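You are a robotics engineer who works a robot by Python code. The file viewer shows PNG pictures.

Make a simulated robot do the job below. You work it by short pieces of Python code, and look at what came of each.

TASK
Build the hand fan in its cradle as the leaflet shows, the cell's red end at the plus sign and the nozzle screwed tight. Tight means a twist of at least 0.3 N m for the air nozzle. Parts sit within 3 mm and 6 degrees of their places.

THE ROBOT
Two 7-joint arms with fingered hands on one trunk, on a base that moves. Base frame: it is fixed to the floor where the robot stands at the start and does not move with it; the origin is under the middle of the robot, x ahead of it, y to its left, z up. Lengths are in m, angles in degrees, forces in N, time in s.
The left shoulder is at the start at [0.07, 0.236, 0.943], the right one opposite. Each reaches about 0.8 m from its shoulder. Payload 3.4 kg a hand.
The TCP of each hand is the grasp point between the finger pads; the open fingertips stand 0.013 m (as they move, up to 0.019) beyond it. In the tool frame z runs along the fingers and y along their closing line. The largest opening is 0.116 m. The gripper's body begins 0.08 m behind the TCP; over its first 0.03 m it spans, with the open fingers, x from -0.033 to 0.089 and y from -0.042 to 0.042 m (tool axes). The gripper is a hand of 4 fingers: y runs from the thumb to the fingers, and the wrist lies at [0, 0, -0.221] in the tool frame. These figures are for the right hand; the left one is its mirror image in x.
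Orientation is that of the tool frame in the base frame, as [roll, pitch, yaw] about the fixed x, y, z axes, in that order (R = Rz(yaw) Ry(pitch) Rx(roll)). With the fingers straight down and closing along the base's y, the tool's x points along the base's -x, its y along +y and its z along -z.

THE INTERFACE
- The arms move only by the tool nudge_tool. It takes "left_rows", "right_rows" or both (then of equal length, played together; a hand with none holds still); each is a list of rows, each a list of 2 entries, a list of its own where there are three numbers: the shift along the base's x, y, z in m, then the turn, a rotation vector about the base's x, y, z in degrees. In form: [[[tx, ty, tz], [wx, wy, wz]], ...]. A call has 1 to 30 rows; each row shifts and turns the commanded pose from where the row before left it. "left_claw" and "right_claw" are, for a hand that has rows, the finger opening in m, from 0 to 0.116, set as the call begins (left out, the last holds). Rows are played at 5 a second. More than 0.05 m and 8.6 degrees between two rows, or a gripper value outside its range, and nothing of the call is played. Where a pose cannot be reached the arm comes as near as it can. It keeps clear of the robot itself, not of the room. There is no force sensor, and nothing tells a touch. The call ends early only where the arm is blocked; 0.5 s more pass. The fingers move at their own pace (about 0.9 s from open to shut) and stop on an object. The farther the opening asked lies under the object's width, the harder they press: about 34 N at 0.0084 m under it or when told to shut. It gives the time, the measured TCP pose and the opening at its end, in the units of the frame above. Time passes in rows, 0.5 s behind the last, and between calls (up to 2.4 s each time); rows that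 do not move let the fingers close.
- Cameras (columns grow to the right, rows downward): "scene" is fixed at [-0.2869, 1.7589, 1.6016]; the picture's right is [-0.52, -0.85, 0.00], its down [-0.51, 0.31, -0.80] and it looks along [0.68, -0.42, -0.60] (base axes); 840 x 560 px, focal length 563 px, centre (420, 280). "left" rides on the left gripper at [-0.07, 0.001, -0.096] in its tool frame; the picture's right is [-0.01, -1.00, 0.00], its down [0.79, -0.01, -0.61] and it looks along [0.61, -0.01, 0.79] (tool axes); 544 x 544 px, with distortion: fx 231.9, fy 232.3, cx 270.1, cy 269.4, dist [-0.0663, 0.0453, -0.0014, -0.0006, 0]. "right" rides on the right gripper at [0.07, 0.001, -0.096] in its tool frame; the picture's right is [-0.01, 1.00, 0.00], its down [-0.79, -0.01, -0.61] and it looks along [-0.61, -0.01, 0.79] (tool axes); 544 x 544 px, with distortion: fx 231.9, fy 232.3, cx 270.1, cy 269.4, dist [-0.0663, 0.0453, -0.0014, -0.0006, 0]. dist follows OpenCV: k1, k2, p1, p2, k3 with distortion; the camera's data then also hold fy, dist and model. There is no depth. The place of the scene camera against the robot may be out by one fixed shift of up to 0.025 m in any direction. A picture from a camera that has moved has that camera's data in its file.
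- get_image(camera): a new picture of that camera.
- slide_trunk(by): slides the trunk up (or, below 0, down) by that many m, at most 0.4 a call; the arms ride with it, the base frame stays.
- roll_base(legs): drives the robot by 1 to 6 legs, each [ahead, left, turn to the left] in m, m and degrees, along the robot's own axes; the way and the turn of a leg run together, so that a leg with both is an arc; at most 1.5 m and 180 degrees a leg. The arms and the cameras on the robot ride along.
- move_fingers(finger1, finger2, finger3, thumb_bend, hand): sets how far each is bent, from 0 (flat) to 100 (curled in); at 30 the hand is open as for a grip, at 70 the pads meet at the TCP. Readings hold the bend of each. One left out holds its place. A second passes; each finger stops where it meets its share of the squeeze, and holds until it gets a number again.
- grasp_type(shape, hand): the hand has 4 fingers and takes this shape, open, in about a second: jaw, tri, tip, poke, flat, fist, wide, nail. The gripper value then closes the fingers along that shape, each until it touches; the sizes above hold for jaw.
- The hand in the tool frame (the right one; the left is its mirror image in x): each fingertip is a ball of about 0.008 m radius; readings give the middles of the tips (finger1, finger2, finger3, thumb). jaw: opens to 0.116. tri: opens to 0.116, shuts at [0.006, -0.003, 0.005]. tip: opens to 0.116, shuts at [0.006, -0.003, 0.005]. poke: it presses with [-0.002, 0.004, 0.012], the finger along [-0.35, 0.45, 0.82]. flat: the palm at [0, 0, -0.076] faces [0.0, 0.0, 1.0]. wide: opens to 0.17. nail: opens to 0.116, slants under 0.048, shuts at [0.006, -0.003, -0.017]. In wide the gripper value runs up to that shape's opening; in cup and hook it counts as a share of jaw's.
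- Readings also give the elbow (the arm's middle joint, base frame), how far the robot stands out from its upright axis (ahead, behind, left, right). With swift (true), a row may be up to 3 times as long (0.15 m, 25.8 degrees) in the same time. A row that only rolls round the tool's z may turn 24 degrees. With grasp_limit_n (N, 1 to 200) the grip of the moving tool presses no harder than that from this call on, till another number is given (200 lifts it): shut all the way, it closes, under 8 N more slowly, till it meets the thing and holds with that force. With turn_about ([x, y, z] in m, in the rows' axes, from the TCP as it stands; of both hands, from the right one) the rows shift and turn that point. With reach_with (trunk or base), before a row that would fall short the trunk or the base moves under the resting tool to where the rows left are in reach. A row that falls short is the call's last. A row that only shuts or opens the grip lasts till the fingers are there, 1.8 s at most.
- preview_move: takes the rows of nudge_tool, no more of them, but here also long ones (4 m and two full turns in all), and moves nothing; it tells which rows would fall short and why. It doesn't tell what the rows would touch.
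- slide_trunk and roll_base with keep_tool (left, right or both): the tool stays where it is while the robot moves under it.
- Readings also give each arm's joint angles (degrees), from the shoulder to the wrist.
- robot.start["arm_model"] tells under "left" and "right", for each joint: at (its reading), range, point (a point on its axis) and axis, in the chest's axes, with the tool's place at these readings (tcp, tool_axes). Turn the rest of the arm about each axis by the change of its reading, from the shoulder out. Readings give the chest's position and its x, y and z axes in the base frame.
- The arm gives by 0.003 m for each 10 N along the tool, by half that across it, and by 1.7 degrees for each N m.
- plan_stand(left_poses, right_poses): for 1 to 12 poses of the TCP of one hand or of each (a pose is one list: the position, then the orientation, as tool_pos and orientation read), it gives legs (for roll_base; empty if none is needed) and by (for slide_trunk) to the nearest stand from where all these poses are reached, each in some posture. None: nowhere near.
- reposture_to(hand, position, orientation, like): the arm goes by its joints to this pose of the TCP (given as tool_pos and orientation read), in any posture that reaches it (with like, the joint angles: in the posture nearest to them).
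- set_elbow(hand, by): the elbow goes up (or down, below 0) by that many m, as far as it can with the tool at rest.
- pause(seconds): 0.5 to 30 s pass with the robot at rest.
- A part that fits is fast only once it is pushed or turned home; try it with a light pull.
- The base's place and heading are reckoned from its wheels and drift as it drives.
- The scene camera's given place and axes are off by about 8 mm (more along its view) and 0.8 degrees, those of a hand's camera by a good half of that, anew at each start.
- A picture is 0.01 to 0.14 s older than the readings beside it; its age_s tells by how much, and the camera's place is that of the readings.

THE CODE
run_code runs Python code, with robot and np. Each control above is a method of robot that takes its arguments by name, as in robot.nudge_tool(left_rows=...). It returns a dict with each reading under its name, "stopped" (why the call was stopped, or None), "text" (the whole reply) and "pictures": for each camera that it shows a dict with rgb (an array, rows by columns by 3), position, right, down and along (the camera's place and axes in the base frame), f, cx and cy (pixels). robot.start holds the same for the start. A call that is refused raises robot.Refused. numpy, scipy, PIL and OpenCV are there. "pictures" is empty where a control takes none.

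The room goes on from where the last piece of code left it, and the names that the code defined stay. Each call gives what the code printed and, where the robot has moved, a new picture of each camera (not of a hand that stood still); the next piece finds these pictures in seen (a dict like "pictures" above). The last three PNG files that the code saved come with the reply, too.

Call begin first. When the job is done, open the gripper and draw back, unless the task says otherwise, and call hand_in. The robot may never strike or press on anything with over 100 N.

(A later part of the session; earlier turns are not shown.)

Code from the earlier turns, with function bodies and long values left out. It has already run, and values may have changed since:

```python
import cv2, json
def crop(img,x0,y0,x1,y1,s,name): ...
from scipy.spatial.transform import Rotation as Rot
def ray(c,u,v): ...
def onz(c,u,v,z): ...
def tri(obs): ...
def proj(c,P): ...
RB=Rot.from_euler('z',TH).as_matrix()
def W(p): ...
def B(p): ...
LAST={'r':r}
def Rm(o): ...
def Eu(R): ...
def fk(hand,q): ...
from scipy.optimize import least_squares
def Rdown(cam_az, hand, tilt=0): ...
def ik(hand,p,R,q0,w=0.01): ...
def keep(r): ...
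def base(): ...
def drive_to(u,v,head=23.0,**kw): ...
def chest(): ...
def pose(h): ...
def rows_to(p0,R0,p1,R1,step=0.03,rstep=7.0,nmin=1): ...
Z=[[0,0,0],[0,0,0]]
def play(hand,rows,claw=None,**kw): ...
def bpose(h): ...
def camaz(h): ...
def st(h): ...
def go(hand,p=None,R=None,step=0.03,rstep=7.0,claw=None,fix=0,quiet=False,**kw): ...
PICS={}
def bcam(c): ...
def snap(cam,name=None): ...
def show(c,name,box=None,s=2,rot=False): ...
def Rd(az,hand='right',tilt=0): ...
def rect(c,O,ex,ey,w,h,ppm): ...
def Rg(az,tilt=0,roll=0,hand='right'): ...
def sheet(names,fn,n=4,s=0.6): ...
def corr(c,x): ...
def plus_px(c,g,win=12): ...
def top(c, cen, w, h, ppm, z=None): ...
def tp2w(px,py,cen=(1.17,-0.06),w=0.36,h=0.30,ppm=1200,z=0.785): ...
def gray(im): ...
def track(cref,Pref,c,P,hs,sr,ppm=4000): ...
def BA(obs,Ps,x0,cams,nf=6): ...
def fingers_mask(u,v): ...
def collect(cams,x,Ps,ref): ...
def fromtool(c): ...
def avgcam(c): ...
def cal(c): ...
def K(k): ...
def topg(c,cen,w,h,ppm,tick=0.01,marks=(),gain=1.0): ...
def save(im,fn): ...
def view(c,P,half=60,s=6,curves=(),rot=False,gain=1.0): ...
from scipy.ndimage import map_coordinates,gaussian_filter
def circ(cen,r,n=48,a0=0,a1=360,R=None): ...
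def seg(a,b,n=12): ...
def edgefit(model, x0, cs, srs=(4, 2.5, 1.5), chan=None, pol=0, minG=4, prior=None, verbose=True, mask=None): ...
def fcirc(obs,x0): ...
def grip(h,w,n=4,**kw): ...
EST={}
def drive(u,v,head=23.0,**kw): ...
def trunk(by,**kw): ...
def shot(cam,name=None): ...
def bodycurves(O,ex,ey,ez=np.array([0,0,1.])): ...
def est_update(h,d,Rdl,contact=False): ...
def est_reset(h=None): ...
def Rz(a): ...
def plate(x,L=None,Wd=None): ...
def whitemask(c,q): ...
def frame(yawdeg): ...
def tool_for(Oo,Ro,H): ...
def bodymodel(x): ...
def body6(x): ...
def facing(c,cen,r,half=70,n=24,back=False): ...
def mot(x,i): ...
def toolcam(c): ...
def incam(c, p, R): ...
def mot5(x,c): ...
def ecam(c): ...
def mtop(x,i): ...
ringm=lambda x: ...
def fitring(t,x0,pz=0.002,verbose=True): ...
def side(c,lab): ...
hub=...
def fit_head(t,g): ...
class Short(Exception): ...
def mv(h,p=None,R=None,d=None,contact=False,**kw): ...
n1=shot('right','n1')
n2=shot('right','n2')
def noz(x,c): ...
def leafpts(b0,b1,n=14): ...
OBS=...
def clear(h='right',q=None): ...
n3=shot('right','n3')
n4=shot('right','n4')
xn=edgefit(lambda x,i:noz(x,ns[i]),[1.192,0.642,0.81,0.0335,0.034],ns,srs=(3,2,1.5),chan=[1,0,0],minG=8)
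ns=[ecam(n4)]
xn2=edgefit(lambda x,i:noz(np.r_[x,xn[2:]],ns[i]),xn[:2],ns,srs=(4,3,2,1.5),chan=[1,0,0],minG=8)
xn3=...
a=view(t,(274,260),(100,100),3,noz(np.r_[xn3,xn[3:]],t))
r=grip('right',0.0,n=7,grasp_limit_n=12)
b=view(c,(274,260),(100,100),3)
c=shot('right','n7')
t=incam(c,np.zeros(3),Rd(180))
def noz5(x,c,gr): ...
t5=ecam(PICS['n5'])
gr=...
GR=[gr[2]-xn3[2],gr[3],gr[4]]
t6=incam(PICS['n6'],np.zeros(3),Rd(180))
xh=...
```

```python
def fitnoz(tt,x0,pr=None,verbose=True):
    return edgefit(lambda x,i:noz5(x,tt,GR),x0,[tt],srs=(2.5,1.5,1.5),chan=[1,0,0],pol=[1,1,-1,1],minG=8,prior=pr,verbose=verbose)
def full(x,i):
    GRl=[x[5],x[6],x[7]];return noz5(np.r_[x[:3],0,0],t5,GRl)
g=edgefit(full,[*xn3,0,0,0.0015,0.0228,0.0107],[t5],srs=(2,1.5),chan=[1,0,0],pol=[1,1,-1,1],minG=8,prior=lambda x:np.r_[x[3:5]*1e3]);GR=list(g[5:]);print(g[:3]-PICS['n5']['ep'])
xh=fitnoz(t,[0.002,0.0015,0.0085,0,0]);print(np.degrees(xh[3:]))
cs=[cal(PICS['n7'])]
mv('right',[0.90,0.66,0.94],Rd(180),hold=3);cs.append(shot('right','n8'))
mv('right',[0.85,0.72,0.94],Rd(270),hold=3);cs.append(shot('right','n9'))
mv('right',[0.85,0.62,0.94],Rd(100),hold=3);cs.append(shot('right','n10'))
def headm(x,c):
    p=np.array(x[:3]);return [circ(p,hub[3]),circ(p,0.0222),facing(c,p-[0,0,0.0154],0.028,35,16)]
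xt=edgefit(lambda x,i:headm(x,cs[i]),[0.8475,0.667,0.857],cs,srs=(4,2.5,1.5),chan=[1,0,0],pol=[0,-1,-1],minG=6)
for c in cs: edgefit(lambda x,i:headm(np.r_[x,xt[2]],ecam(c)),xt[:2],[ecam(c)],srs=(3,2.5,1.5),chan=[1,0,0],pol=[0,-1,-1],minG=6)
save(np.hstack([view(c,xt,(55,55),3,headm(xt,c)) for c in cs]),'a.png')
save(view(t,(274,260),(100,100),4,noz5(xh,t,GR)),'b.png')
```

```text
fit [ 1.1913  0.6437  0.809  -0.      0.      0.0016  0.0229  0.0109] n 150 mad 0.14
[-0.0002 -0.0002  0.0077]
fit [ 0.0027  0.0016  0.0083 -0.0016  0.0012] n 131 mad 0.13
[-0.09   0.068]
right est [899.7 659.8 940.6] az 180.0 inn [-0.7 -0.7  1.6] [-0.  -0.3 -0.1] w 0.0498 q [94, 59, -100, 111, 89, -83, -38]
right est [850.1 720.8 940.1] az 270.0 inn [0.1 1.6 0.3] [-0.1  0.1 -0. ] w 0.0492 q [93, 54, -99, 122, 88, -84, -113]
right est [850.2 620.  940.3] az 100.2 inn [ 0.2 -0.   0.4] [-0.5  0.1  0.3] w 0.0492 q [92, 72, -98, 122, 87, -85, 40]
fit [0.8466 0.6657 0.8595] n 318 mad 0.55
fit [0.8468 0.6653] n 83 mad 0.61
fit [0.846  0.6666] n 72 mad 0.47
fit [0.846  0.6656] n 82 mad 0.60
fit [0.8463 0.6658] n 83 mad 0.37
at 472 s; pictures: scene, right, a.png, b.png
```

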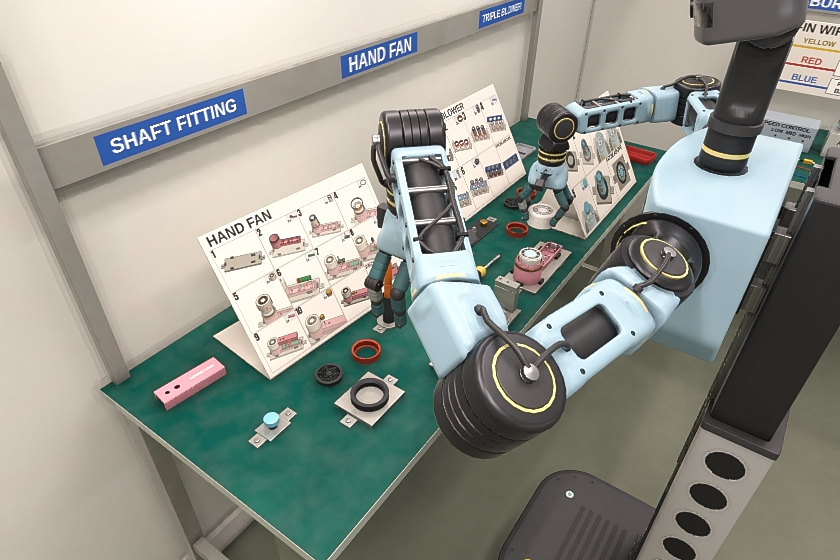

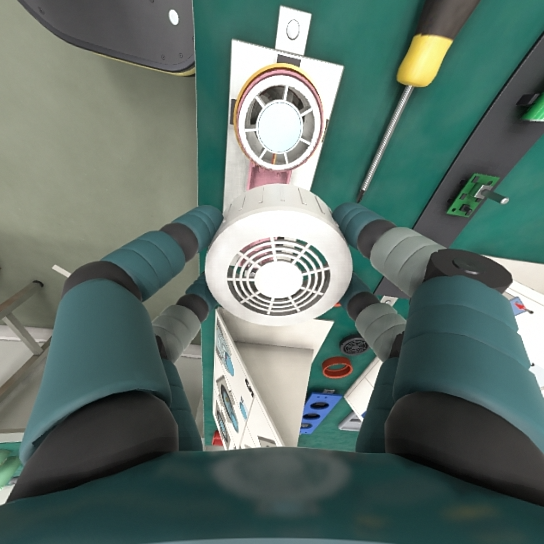

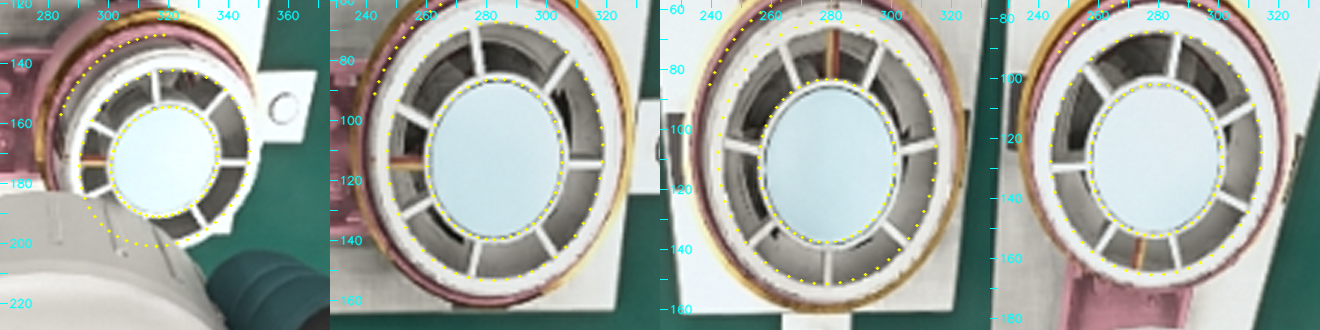

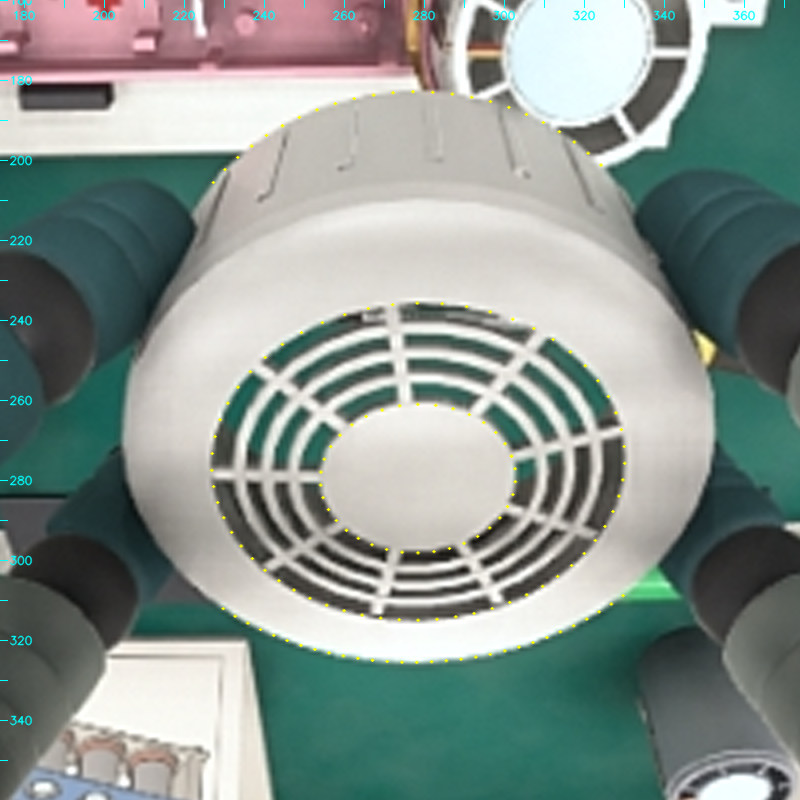

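```python
AX=np.array([0.8459,0.6654,0]);OT=Rd(180).T@np.array([0.0027,0.0016,0])
def axpose(az,z): R=Rd(az);return AX+[0,0,z]-R@OT,R
def curaz():
    c=EST['right']['R'][:,0];a=np.degrees(np.arctan2(c[1],c[0]));j7=LAST['r']['right_joint angles'][6];g=145-j7
    return a+360*np.round((g-a)/360)
def screw(az1,z1=None,rstep=8.0,hold=2,claw=None,**kw):
    e=EST['right'];az0=curaz();z0=e['p'][2];z1=z0 if z1 is None else z1
    n=int(max(1,np.ceil(abs(az1-az0)/rstep),np.ceil(abs(z1-z0)/0.004)));p0,R0=e['p'],e['R'];rows=[]
    for i in range(1,n+1):
        p,R=axpose(az0+(az1-az0)*i/n,z0+(z1-z0)*i/n)
        rows.append([W(p-p0).tolist(),W(Rot.from_matrix(R@R0.T).as_rotvec(degrees=True)).tolist()]);p0,R0=p,R
    r=play('right',rows+[Z]*hold,claw,**kw)
    if r.get('stopped'): est_reset('right');raise Short(r['stopped'])
    est_update('right',p0-e['p'],R0@e['R'].T,True)
    print('az %.0f z %.1f'%(az1,z1*1000),'inn',(e['inn']*1000).round(1),e['winn'].round(2),'w',r['right_gripper_width'],'j7',r['right_joint angles'][6]);return r
mv('right',[0.85,0.65,0.93],Rd(200))
p,R=axpose(300,0.92);mv('right',p,R)
p,R=axpose(300,0.888);mv('right',p,R,step=0.012,hold=3);clear();c=shot('right','n11')
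def bodynear(x,c): return [facing(c,np.array([x[0],x[1],0.788]),0.0327,40,20)]
def check(c):
    t=ecam(c);pe,Re=c['ep'],c['eR'];xh=fitnoz(t,np.r_[pe+Re@OT+[0,0,0.0083],0,0],verbose=False)
    print(' nozzle',(xh[:3]*1000).round(1),np.degrees(xh[3:]).round(1),'in hand',(Re.T@(xh[:3]-pe)*1000).round(1));return t,xh
t,xh=check(c)
save(view(t,(274,230),(110,110),5,noz5(xh,t,GR)[:2]+bodynear(AX,t)+[facing(t,AX+[0,0,0.831],0.0335,60),facing(t,AX+[0,0,0.8415],0.028,60)]),'a.png')
```

```text
right est [849.9 650.  930.3] az 199.7 inn [-0.2 -0.1  0.6] [ 0.   0.2 -0.4] w 0.0492 q [93, 67, -100, 122, 87, -83, -55]
right est [848.  665.  920.4] az 300.1 inn [-1.2  2.2  0.8] [ 0.3 -0.1  0.2] w 0.0494 q [91, 65, -101, 123, 85, -81, -152]
right est [849.1 663.7 888.1] az 300.0 inn [ 1.2 -0.6  0.2] [-0.3  0.2  0.1] w 0.0494 q [87, 63, -103, 121, 81, -78, -152]
  clear: upper 244(SF), fore 197(SF), hand 208(SF), cam 163(SF) elbow [0.67  0.427 1.18 ]
 nozzle [846.3 665.6 896.3] [ 0.1 -0.2] in hand [-3.1  1.4 -8.2]
at 482 s; pictures: scene, right, a.png
```

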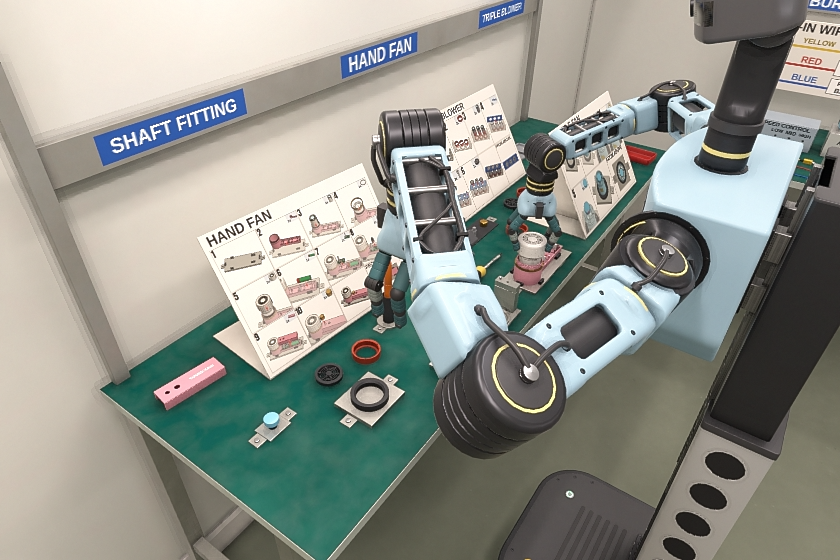

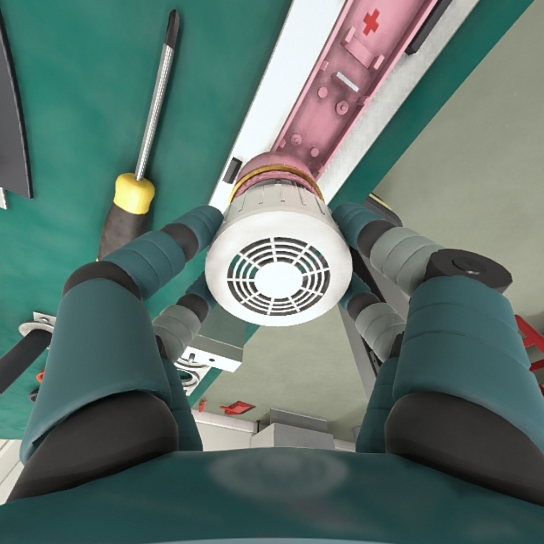

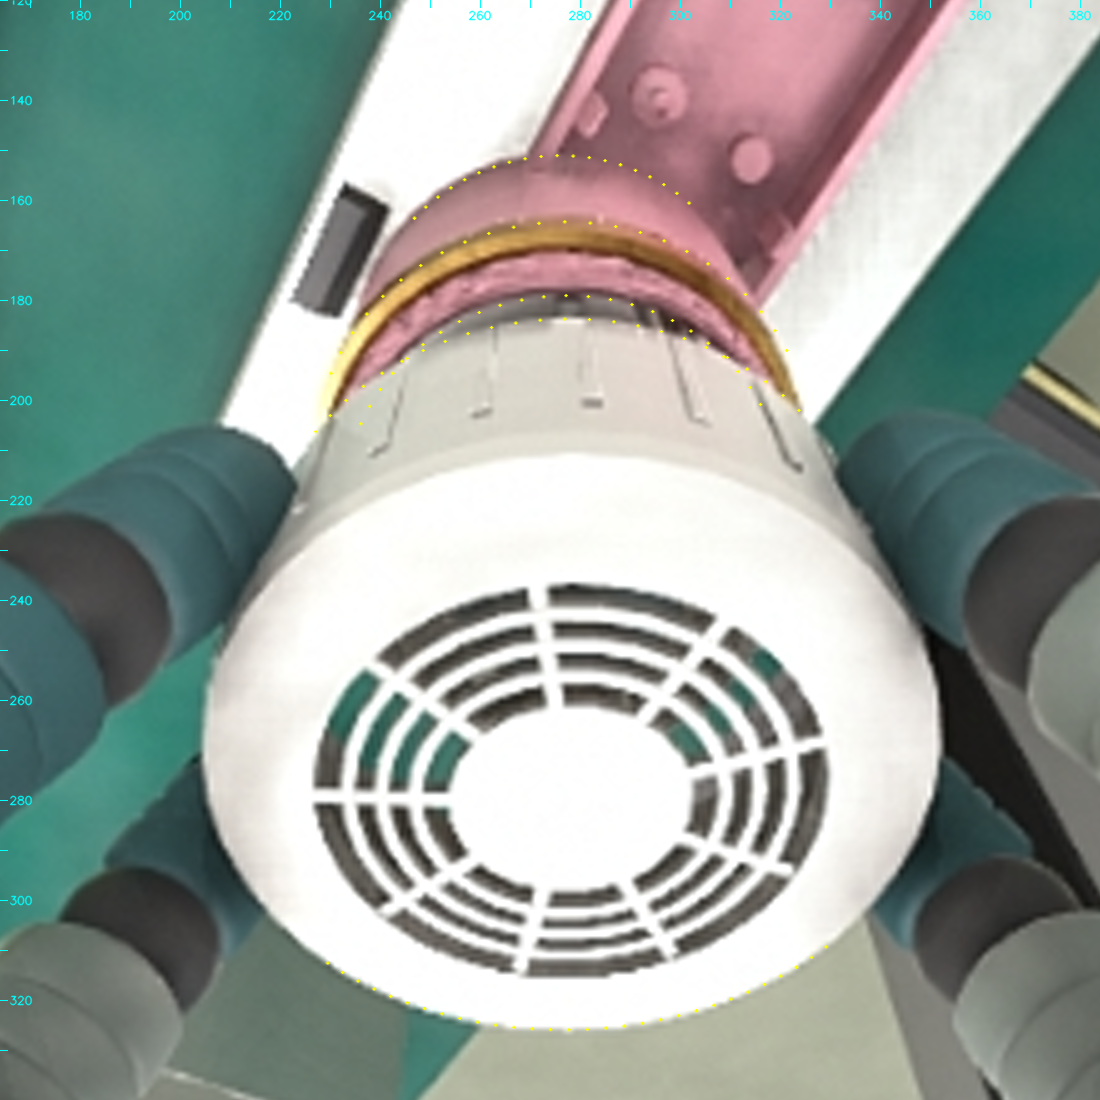

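```python
OT=np.array([-0.0031,0.0014,0])
HM=np.zeros((544,544),np.uint8)
cv2.fillPoly(HM,[np.array([(0,0),(543,0),(543,255),(440,235),(380,195),(335,190),(330,150),(225,150),(215,195),(150,205),(60,255),(0,300)])],255)
def bgdelta(c0,c1,z=0.786,mask=HM,verbose=True):
    # true motion of the tool between two shots, minus the assumed one
    t0,t1=ecam(c0),ecam(c1)
    g0,g1=[cv2.cvtColor(c['rgb'],cv2.COLOR_RGB2GRAY) for c in (c0,c1)]
    P=cv2.goodFeaturesToTrack(g0,300,0.01,6,mask=mask,blockSize=5).reshape(-1,2)
    X=np.array([onz(t0,u,v,z) for u,v in P]);ok=(X[:,0]>0.785)&(X[:,0]<1.15)&(X[:,1]>0.42)&(X[:,1]<0.95);P,X=P[ok],X[ok]
    Q0=proj(t1,X).astype(np.float32)
    a0=g0.astype(np.float32);a1=g1.astype(np.float32);k=a0[mask>0].mean()/a1[mask>0].mean();g1=np.clip(a1*k,0,255).astype(np.uint8)
    Q,s,er=cv2.calcOpticalFlowPyrLK(g0,g1,P.astype(np.float32),Q0.copy(),winSize=(13,13),maxLevel=1,flags=cv2.OPTFLOW_USE_INITIAL_FLOW)
    ok=(s[:,0]>0)&(np.linalg.norm(Q-Q0,axis=1)<14);X,Q=X[ok],Q[ok]
    def f(x): return (proj(incam(c1,c1['ep']+x[:3],Rz(np.degrees(x[3]))@c1['eR']),X)-Q).ravel()
    s=least_squares(f,np.zeros(4),loss='cauchy',f_scale=0.25,x_scale=1e-3)
    if verbose: print('  bg: d(mm)',(s.x[:3]*1000).round(2),'dyaw %.2f'%np.degrees(s.x[3]),'n',len(X),'mad %.2f'%np.median(np.abs(s.fun)))
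    return np.r_[s.x[:3]*1000,np.degrees(s.x[3])]
screw(300,0.870,hold=3);cprev=shot('right');t,xh=check(cprev);cum=np.zeros(4)
ims=[view(t,(276,215),(70,55),3,[facing(t,AX+[0,0,0.831],0.0335,60)])]
for z in (0.866,0.864,0.862,0.860,0.858):
    screw(300,z,hold=3);c=shot('right');cum+=bgdelta(cprev,c);cprev=c;t,xh=check(c);print('   cum',cum.round(2))
    ims.append(view(t,(276,215),(70,55),3,[facing(t,AX+[0,0,0.831],0.0335,60)]))
    if cum[2]>1.3: break
while len(ims)%3: ims.append(ims[0]*0)
save(np.vstack([np.hstack(ims[i:i+3]) for i in range(0,len(ims),3)]),'a.png')
```

```text
az 300 z 870.0 inn [ 0.8 -0.4  0.4] [-0.32  0.16  0.1 ] w 0.0492 j7 -151.4
 nozzle [845.9 665.4 878.3] [-0.1 -0.2] in hand [-3.1  1.4 -8.3]
az 300 z 866.0 inn [ 1.1 -0.5  0.3] [-0.32  0.16  0.1 ] w 0.0492 j7 -151.5
  bg: d(mm) [ 0.93 -0.4  -0.32] dyaw -0.02 n 153 mad 0.32
 nozzle [845.9 665.4 874.3] [ 0.  -0.3] in hand [-3.1  1.4 -8.3]
   cum [ 0.93 -0.4  -0.32 -0.02]
az 300 z 864.0 inn [ 2.1 -0.9  0.5] [-0.32  0.16  0.2 ] w 0.0492 j7 -151.6
  bg: d(mm) [ 0.25 -0.24  0.35] dyaw 0.00 n 136 mad 0.12
 nozzle [845.9 665.5 872.2] [-0.1 -0.2] in hand [-3.2  1.4 -8.2]
   cum [ 1.18 -0.64  0.03 -0.02]
az 300 z 862.0 inn [ 1.8 -0.5  0.3] [-0.32  0.16  0.1 ] w 0.0492 j7 -151.4
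  bg: d(mm) [-0.44  0.56 -0.66] dyaw -0.02 n 143 mad 0.32
 nozzle [845.9 665.4 870.2] [-0.  -0.3] in hand [-3.2  1.4 -8.2]
   cum [ 0.74 -0.08 -0.63 -0.04]
az 300 z 860.0 inn [ 1.4 -0.1  0.5] [-0.32  0.16  0.1 ] w 0.0492 j7 -151.4
  bg: d(mm) [ 0.09 -0.23  0.57] dyaw 0.03 n 142 mad 0.15
 nozzle [845.8 665.5 868.2] [ 0.  -0.2] in hand [-3.2  1.4 -8.2]
   cum [ 0.83 -0.31 -0.06 -0.  ]
az 300 z 858.0 inn [ 1.9 -0.9  0. ] [-0.32  0.16  0.1 ] w 0.0492 j7 -151.5
  bg: d(mm) [ 0.22  0.52 -1.59] dyaw -0.17 n 151 mad 0.43
 nozzle [845.8 665.4 866.2] [ 0.1 -0.2] in hand [-3.2  1.4 -8.2]
   cum [ 1.05  0.21 -1.64 -0.17]
at 489 s; pictures: scene, right, a.png
```

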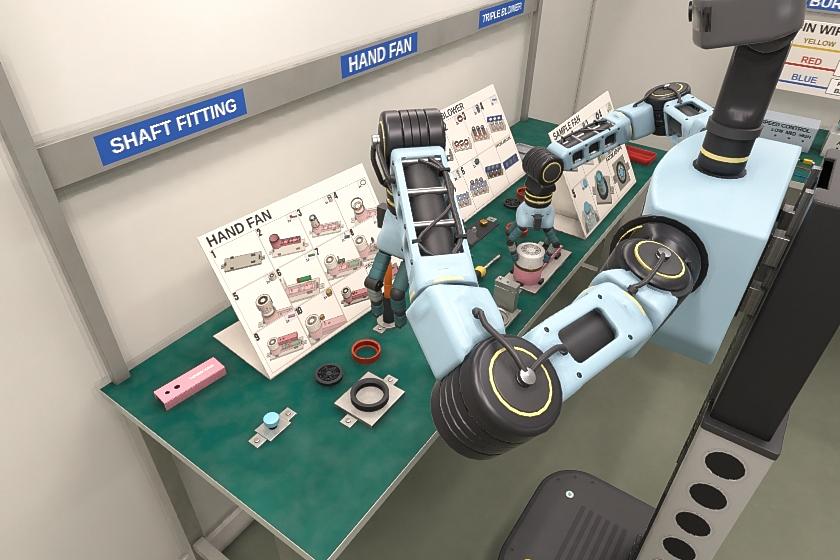

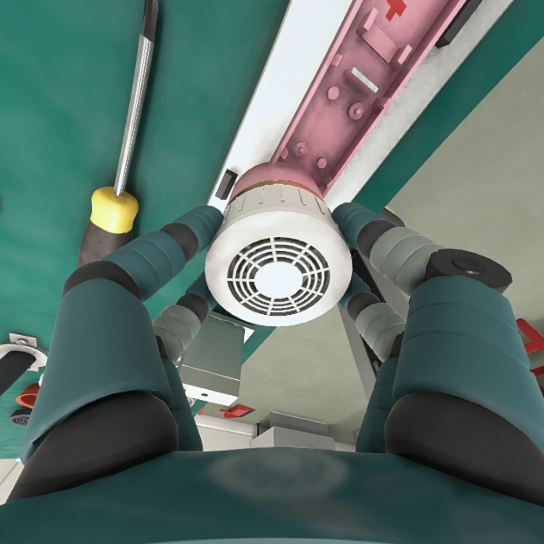

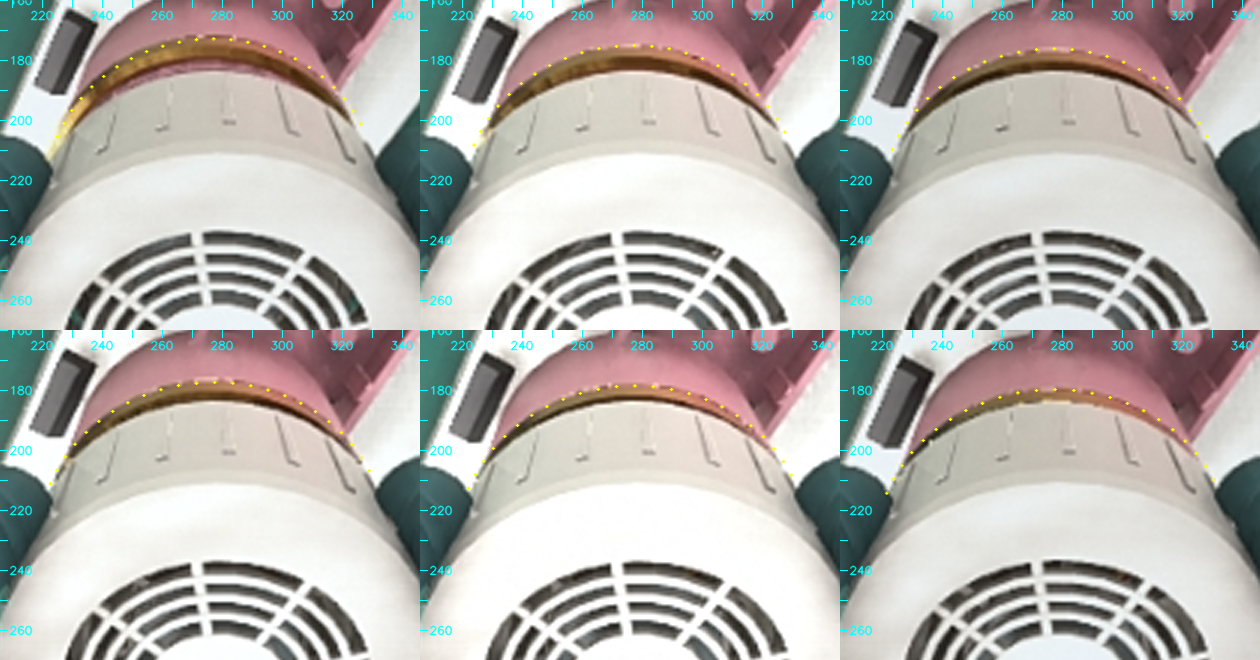

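```python
def fkz(h='right'):
    r=LAST['r'];p,R,_=fk(h,r[h+'_joint angles']);return p
ims=[];cum=np.zeros(4);cref=cprev;print(fkz())
for z in (0.8565,0.855,0.8535,0.852):
    screw(300,z,hold=3);c=shot('right');d=bgdelta(cref,c);cprev=c;t,xh=check(c);print(fkz())
    ims.append(view(t,(276,215),(70,55),3,[facing(t,AX+[0,0,0.831],0.0335,60)]))
    if d[2]>1.6: break
save(np.hstack(ims[-3:]),'a.png')
```

```text
[ 0.3946 -0.2336 -0.3294]
az 300 z 856.5 inn [ 1.6 -0.4  1.2] [-0.32  0.16  0.1 ] w 0.0492 j7 -151.3
  bg: d(mm) [-0.25 -0.13  1.48] dyaw 0.15 n 157 mad 0.26
 nozzle [845.9 665.4 864.8] [ 0.3 -0.2] in hand [-3.1  1.4 -8.3]
[ 0.3939 -0.2334 -0.3299]
az 300 z 855.0 inn [1.9 0.2 1.2] [-0.27  0.07  0.1 ] w 0.0492 j7 -151.5
  bg: d(mm) [-0.25 -0.31  2.62] dyaw 0.19 n 155 mad 0.30
 nozzle [845.9 665.3 863.6] [ 0.4 -0.1] in hand [-3.1  1.5 -8.6]
[ 0.3947 -0.2336 -0.3306]
at 491 s; pictures: scene, a.png
```

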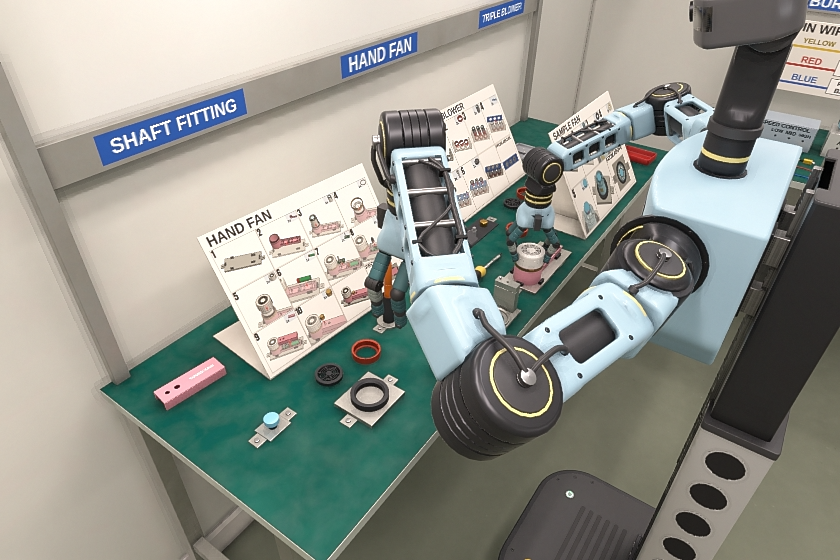

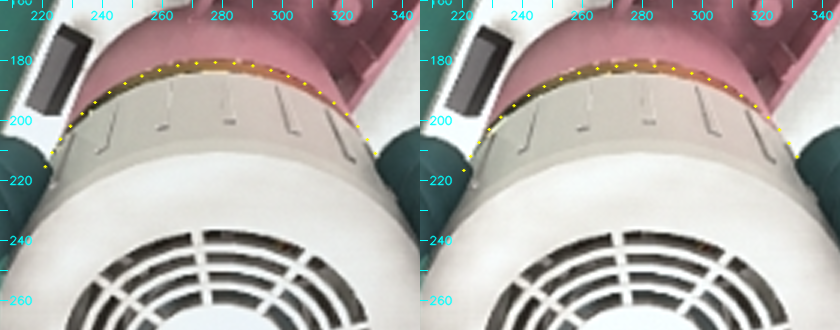

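```python
def phase(c,xh=None):
    t=incam(c,np.zeros(3),Rd(180));o=Rd(180)@OT
    x=fitnoz(t,np.r_[o+[0,0,0.0085],0,0] if xh is None else xh,verbose=False)
    R=Rot.from_rotvec([x[3],x[4],0]).as_matrix();g=gray(c['rgb']);s=0
    a=np.radians(np.arange(360))
    for r in (0.0218,0.0186,0.0154,0.0121):
        q=proj(t,circ(x[:3]+[0,0,GR[0]],r,360,R=R));v=map_coordinates(g,[q[:,1],q[:,0]],order=1);s=s+((v-v.mean())*np.exp(9j*a)).sum()
    return np.degrees(np.angle(s))/9,x
ph0,xh0=phase(c);print(ph0,xh0)
def turn(az1,z1,**kw):
    global ph0,xh0
    screw(az1,z1,**kw);c=shot('right');ph,x=phase(c,xh0);d=(ph-ph0+20)%40-20;ph0,xh0=ph,x
    print('    slip %.1f'%d,'nozzle in hand',(x[:3]*1000).round(1),np.degrees(x[3:]).round(1),'fkz %.1f'%(fkz()[2]*1000));return d,c
z=0.855;ims=[]
for az in range(280,170,-20):
    z-=0.00005;d,c=turn(az,z,rstep=5);ims.append(view(c,(276,215),(70,55),3))
    if abs(d)>3 or EST['right']['winn'][2]>0.9: break
while len(ims)%3: ims.append(ims[0]*0)
save(np.vstack([np.hstack(ims[i:i+3]) for i in range(0,len(ims),3)]),'a.png')
```

```text
-13.840171696180214 [ 0.0031  0.0015  0.0086 -0.0052 -0.0056]
az 280 z 854.9 inn [0.6 0.1 0.8] [0.06 0.21 0.  ] w 0.0492 j7 -131.8
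    slip 0.5 nozzle in hand [3.1 1.5 8.5] [-0.4 -0.3] fkz -330.9
az 260 z 854.9 inn [ 1.1 -0.4  1.5] [-0.06  0.21 -0.  ] w 0.0492 j7 -111.9
    slip -0.1 nozzle in hand [3.1 1.5 8.5] [-0.3 -0.2] fkz -330.5
az 240 z 854.9 inn [ 0.  -1.   2.2] [0.01 0.22 0.1 ] w 0.0492 j7 -91.8
    slip -0.2 nozzle in hand [3.2 1.5 8.5] [-0.3 -0.2] fkz -332.4
az 220 z 854.8 inn [ 0.2 -0.5  2.1] [-0.06  0.08  0.3 ] w 0.0492 j7 -71.8
    slip 0.4 nozzle in hand [3.2 1.4 8.5] [-0.2 -0.3] fkz -331.9
az 200 z 854.8 inn [ 0.6 -0.1  2. ] [-0.07  0.19  0.1 ] w 0.0492 j7 -51.7
    slip -0.2 nozzle in hand [3.1 1.3 8.6] [-0.2 -0.3] fkz -332.4
az 180 z 854.7 inn [ 0.7 -0.5  2.3] [ 0.  -0.1  0.1] w 0.0492 j7 -31.4
    slip 0.1 nozzle in hand [3.3 1.4 8.6] [-0.1 -0.1] fkz -337.3
at 500 s; pictures: scene, right, a.png
```

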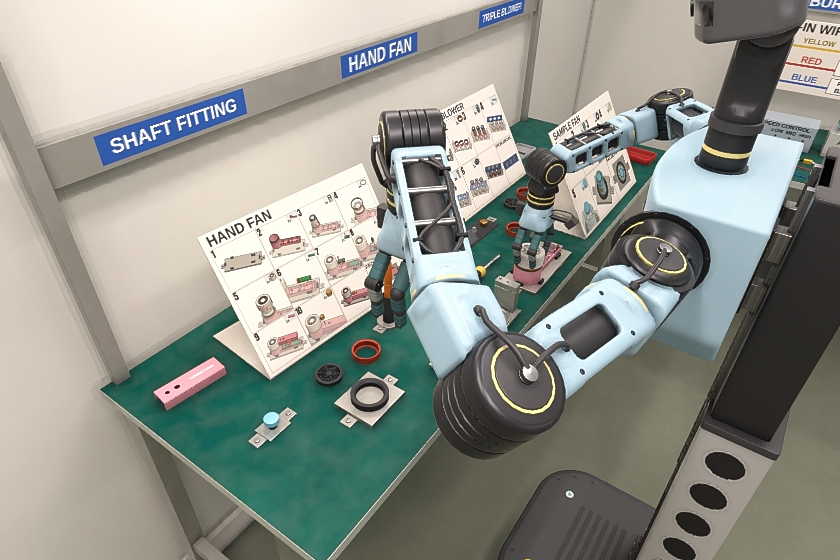

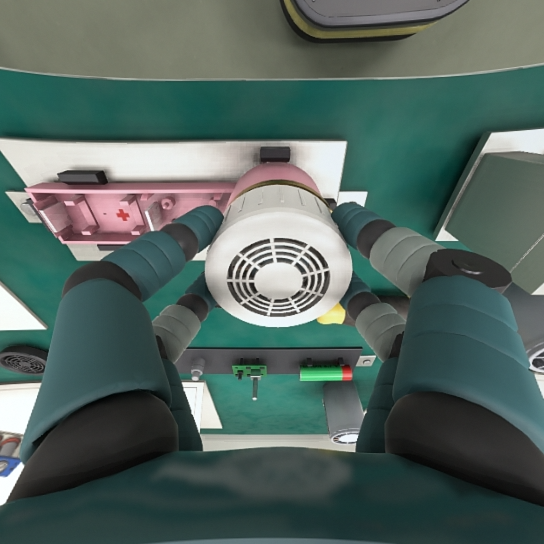

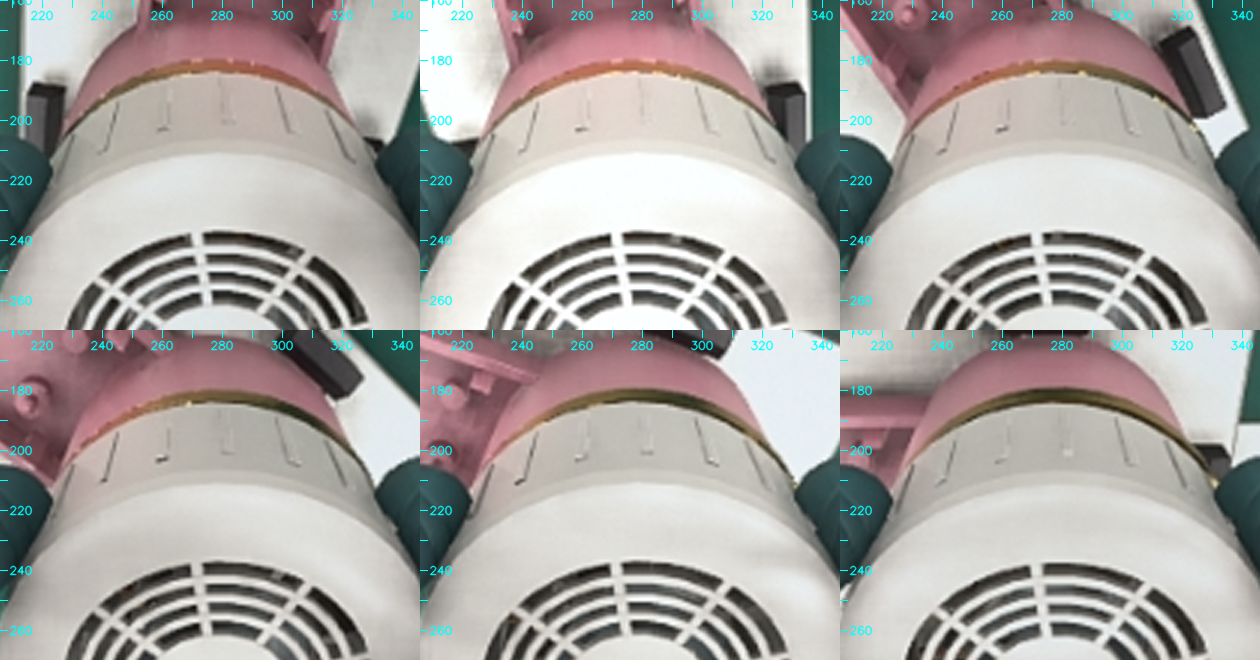

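```python
PICS['s1_180']=c;ims=[]
for az in range(160,-11,-20):
    z-=0.00005;d,c=turn(az,z,rstep=5);ims.append(view(c,(276,215),(70,55),3))
    if abs(d)>3 or EST['right']['winn'][2]>0.9: break
while len(ims)%3: ims.append(ims[0]*0)
save(np.vstack([np.hstack(ims[i:i+3]) for i in range(0,len(ims),3)]),'a.png');clear()
```

```text
az 160 z 854.6 inn [ 0.8 -0.2  2. ] [-0.03 -0.09  0.1 ] w 0.0491 j7 -11.3
    slip 0.3 nozzle in hand [3.3 1.4 8.6] [-0.1 -0.1] fkz -337.1
az 140 z 854.6 inn [1.1 1.1 1.4] [-0.13 -0.15  0.2 ] w 0.0491 j7 9.1
    slip -0.3 nozzle in hand [3.3 1.4 8.6] [-0.1 -0. ] fkz -330.9
az 120 z 854.6 inn [ 1.5 -1.3  2.1] [-0.31 -0.06 -0.  ] w 0.0491 j7 29.2
    slip 0.1 nozzle in hand [3.3 1.3 8.6] [-0.   0.1] fkz -331.0
az 100 z 854.5 inn [ 2.4 -0.1  0.7] [-0.12  0.08  0.1 ] w 0.0491 j7 48.9
    slip -0.3 nozzle in hand [3.3 1.4 8.7] [-0.1 -0. ] fkz -335.1
az 80 z 854.5 inn [ 1.2 -0.4  1.7] [-0.12 -0.08  0.2 ] w 0.0491 j7 68.7
    slip -0.1 nozzle in hand [3.4 1.3 8.5] [-0.2 -0. ] fkz -334.7
az 60 z 854.4 inn [ 1.1 -1.   0.8] [-0.19 -0.12  0.1 ] w 0.0491 j7 88.8
    slip 0.5 nozzle in hand [3.4 1.3 8.4] [0.  0.1] fkz -331.8
az 40 z 854.4 inn [ 0.7 -1.6  1.5] [ 0.05 -0.22 -0.  ] w 0.0491 j7 108.4
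    slip -0.3 nozzle in hand [3.3 1.4 8.5] [-0.2 -0.2] fkz -332.7
az 20 z 854.3 inn [ 0.9 -0.5  1. ] [ 0.06  0.13 -0.  ] w 0.0488 j7 127.8
    slip 0.4 nozzle in hand [3.4 1.4 8.5] [-0.2  0. ] fkz -332.7
az 0 z 854.3 inn [ 1.6 -0.3  1.3] [-0.   0.2  0.1] w 0.0488 j7 147.5
    slip -0.5 nozzle in hand [3.4 1.4 8.6] [-0.1  0.1] fkz -336.6
  clear: upper 229(SF), fore 185(SF), hand 208(SF), cam 229(SF) elbow [0.668 0.431 1.145]
at 514 s; pictures: scene, right, a.png
```

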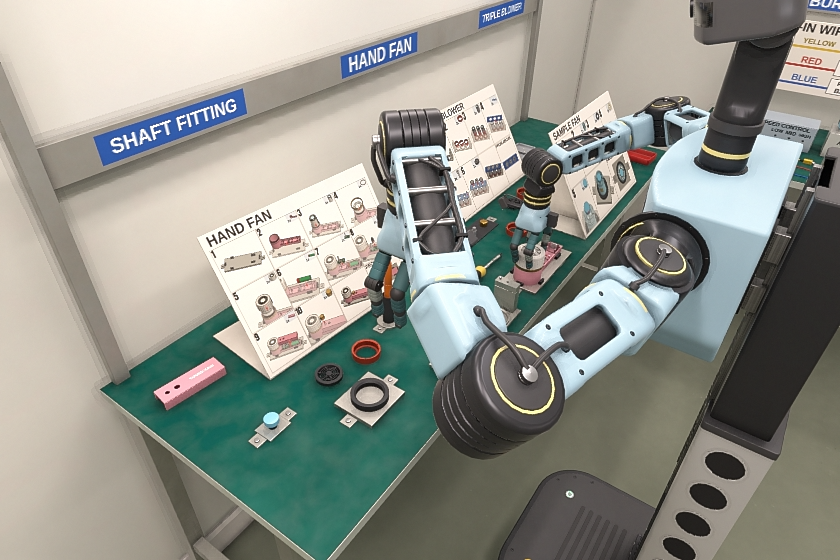

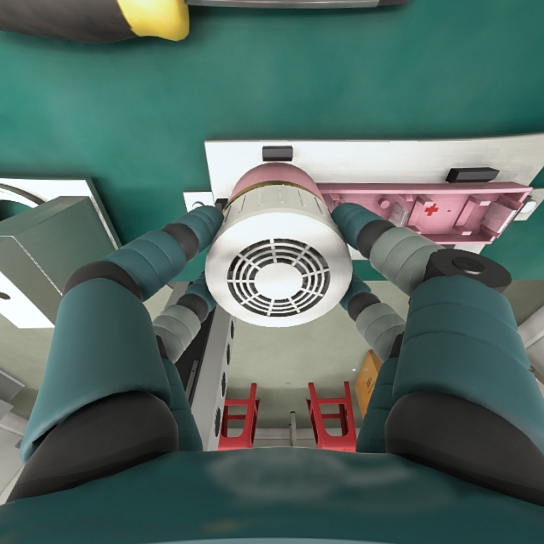

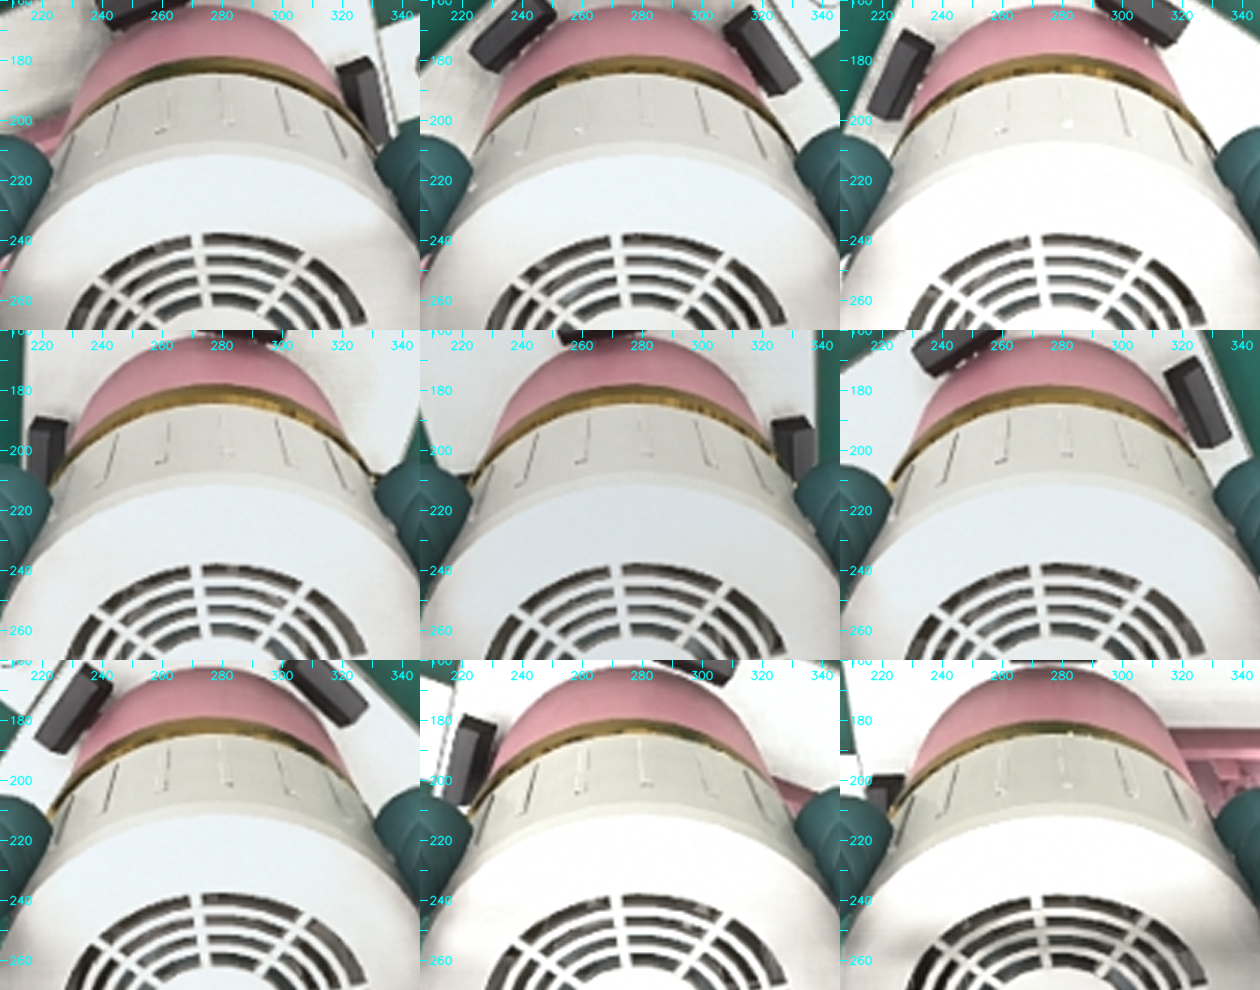

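```python
PICS['s1_0']=c
def fitplate(t,x0=None,verbose=False):
    x0=[0.8455,0.6025,0.7872,-0.009] if x0 is None else x0
    return edgefit(lambda x,i:plate(x,0.2135,0.0887),x0,[t],srs=(4,2.5,1.5),chan=[1,0,0],minG=20,mask=whitemask,verbose=verbose)
def height(c):
    t=ecam(c);pe,Re=c['ep'],c['eR'];xp_=fitplate(t)
    x=fitnoz(t,np.r_[AX[:2],0.864,0,0] if c.get('free') else np.r_[pe+Re@OT+[0,0,0.0085],0,0],verbose=False)
    print('  plate',(xp_[:3]*1000).round(1),'%.2f'%np.degrees(xp_[3]),'nozzle',(x[:3]*1000).round(1),np.degrees(x[3:]).round(1),'height %.1f'%((x[2]-xp_[2])*1000));return x,xp_
height(cprev);height(PICS['s1_180']);height(PICS['s1_0'])
screw(0,0.8555,claw=0.075,hold=5)
screw(180,0.8555,hold=3);c=shot('right','s1_free');c['free']=True;x,xp_=height(c)
screw(300,0.8555,hold=3);c=shot('right');c['free']=True;x,xp_=height(c);d=bgdelta(cprev,c)
save(view(ecam(c),(276,240),(110,100),4,noz5(x,ecam(c),GR)),'a.png')
```

```text
plate [845.6 599.9 784.6] -0.77 nozzle [845.9 665.3 863.6] [ 0.4 -0.1] height 79.0
  plate [844.7 602.  785.4] -0.98 nozzle [846.1 665.4 863.3] [-0.1 -0.1] height 77.9
  plate [845.2 602.7 785.3] -0.86 nozzle [845.5 665.4 862.8] [ 0.2 -0.1] height 77.5
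az 0 z 855.5 inn [1.3 0.5 1.3] [-0.   0.1  0.1] w 0.0746 j7 147.6
az 180 z 855.5 inn [-0.  -0.2 -0.1] [-0.   0.2  0.1] w 0.0747 j7 -31.4
  plate [846.2 602.6 786.1] -0.86 nozzle [846.2 666.1 862.5] [-0.1 -0.4] height 76.5
az 300 z 855.5 inn [ 0.2 -0.1  0.2] [-0.15  0.26  0.1 ] w 0.0747 j7 -151.7
  plate [846.4 603.3 785.9] -0.80 nozzle [846.  665.  863.4] [ 0.5 -0.5] height 77.5
  bg: d(mm) [-0.63  0.33 -1.8 ] dyaw 0.04 n 144 mad 0.28
at 524 s; pictures: scene, right, a.png
```

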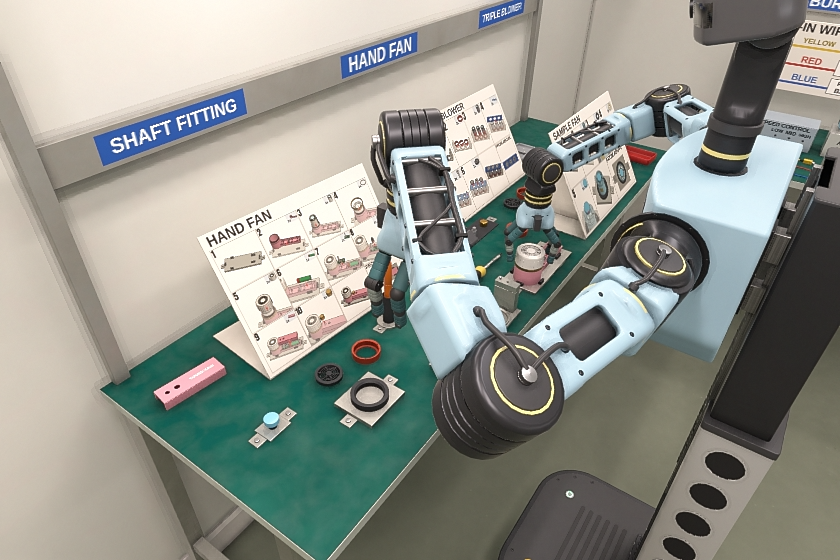

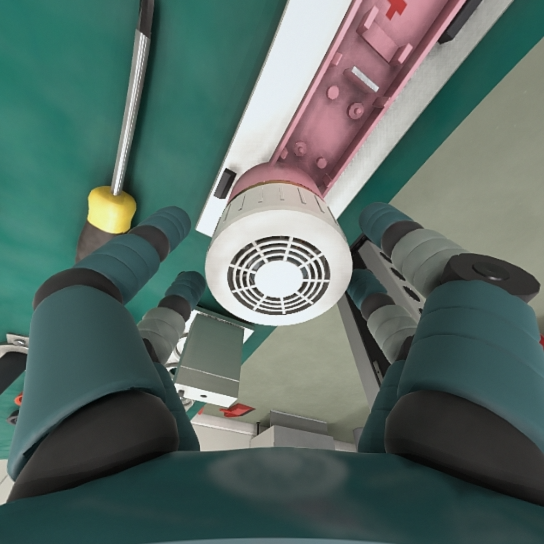

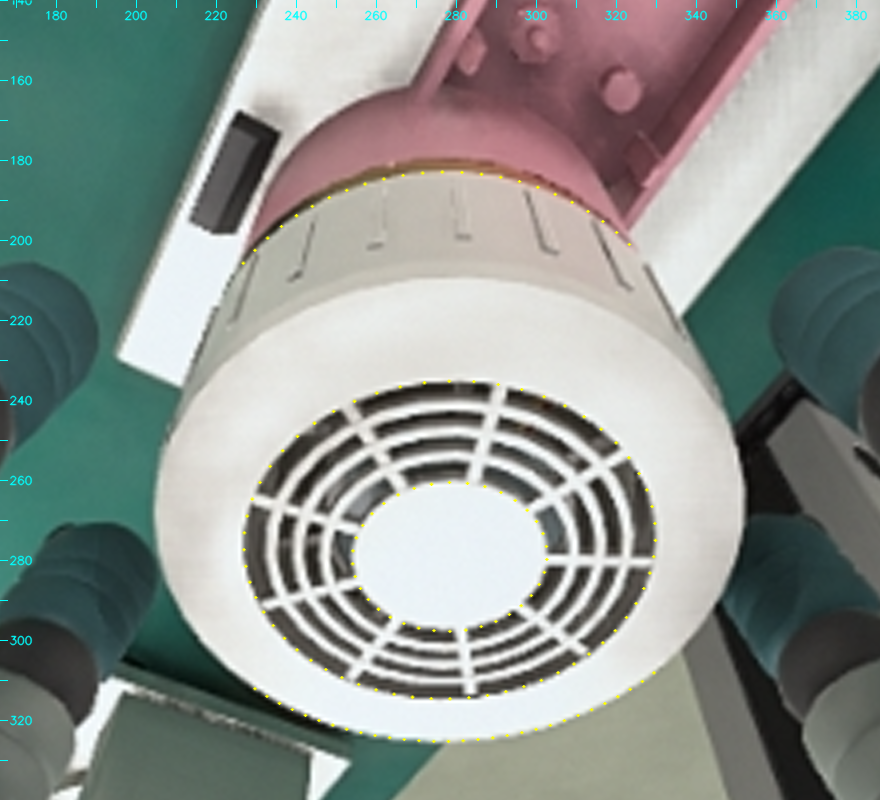

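```python
AX=np.array([0.8460,0.6655,0]);OT=np.zeros(3)
screw(300,0.855,hold=2)
r=grip('right',0.0,n=7,grasp_limit_n=12);print(r['right_gripper_width'],r['right_fingertips'])
c=shot('right','s2_300');ph0,xh0=phase(c);print(xh0);height(c)
z=0.8545;ims=[]
for az in range(280,-11,-20):
    z-=0.00011;d,c=turn(az,z,rstep=5);ims.append(view(c,(276,215),(70,55),3))
    if abs(d)>2.5 or EST['right']['winn'][2]>0.9: break
height(c)
save(np.hstack(ims[-3:]),'a.png')
```

```text
az 300 z 855.0 inn [ 1.  -0.8 -0.3] [-0.15  0.26 -0.  ] w 0.0747 j7 -151.0
0.051 [[0.0189, 0.0337, 0.0054], [-0.0195, 0.0351, 0.0035], [-0.0195, -0.0331, 0.0043], [0.0193, -0.0326, 0.0034]]
[ 0.0002  0.001   0.0086 -0.0154 -0.0019]
  plate [846.1 604.1 786.1] -0.64 nozzle [845.  665.1 863.6] [ 0.5 -0.7] height 77.5
az 280 z 854.4 inn [ 1.3 -1.  -0.2] [-0.19  0.48 -0.  ] w 0.051 j7 -131.3
    slip -0.3 nozzle in hand [0.1 0.9 8.7] [-0.7 -0.3] fkz -339.6
az 260 z 854.3 inn [ 0.6 -0.5  0. ] [-0.14  0.33 -0.  ] w 0.051 j7 -111.2
    slip 0.4 nozzle in hand [0.1 0.9 8.7] [-0.9 -0.2] fkz -339.8
az 240 z 854.2 inn [ 0.7 -1.1  0.3] [-0.11  0.41  0.1 ] w 0.051 j7 -91.6
    slip 0.3 nozzle in hand [0.1 0.9 8.5] [-0.8 -0.6] fkz -339.4
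az 220 z 854.1 inn [ 1.9 -0.8  1.3] [-0.13  0.15 -0.1 ] w 0.051 j7 -71.4
    slip -0.2 nozzle in hand [0.2 0.9 8.5] [-1.1 -0. ] fkz -341.4
az 200 z 853.9 inn [0.5 0.  2.1] [0.03 0.22 0.1 ] w 0.051 j7 -51.7
    slip 0.4 nozzle in hand [0.1 0.9 8.5] [-0.9 -0.7] fkz -341.1
az 180 z 853.8 inn [ 0.7 -1.2  1. ] [0.3 0.  0.3] w 0.051 j7 -31.8
    slip -0.3 nozzle in hand [0.2 0.8 8.6] [-0.8 -0.5] fkz -340.3
az 160 z 853.7 inn [ 0.6 -0.9  1.6] [0.44 0.05 0.1 ] w 0.051 j7 -11.8
    slip -0.1 nozzle in hand [0.2 0.8 8.5] [-0.8 -0.6] fkz -339.6
az 140 z 853.6 inn [ 0.7 -1.   1.1] [0.28 0.03 0.2 ] w 0.051 j7 7.9
    slip 0.6 nozzle in hand [0.1 0.8 8.6] [-0.7 -0.5] fkz -339.7
az 120 z 853.5 inn [1.5 0.4 2.3] [0.22 0.01 0.3 ] w 0.051 j7 27.8
    slip -0.8 nozzle in hand [0.1 0.8 8.6] [-0.7 -0.1] fkz -340.3
az 100 z 853.4 inn [1.6 0.4 2.7] [-0.1  -0.02  0.3 ] w 0.051 j7 47.7
    slip 0.7 nozzle in hand [0.2 0.8 8.5] [-0.8  0.1] fkz -340.2
az 80 z 853.3 inn [ 0.2 -0.3  2.2] [ 0.06 -0.21  0.2 ] w 0.051 j7 67.7
    slip 0.4 nozzle in hand [0.3 0.8 8.5] [-0.6  0.2] fkz -339.8
az 60 z 853.2 inn [ 0.6 -0.5  2. ] [ 0.04 -0.14  0.7 ] w 0.0508 j7 87.2
    slip 0.4 nozzle in hand [0.2 0.8 8.6] [-0.2  0. ] fkz -338.8
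az 40 z 853.1 inn [ 0.2 -0.2  2.2] [-0.1  -0.35  1.1 ] w 0.0508 j7 106.9
    slip 1.8 nozzle in hand [0.3 1.1 8.5] [-0.3  0.4] fkz -338.9
  plate [843.5 602.5 784.3] -1.79 nozzle [846.2 664.4 859.4] [ 0.6 -0.1] height 75.1
at 552 s; pictures: scene, right, a.png
```

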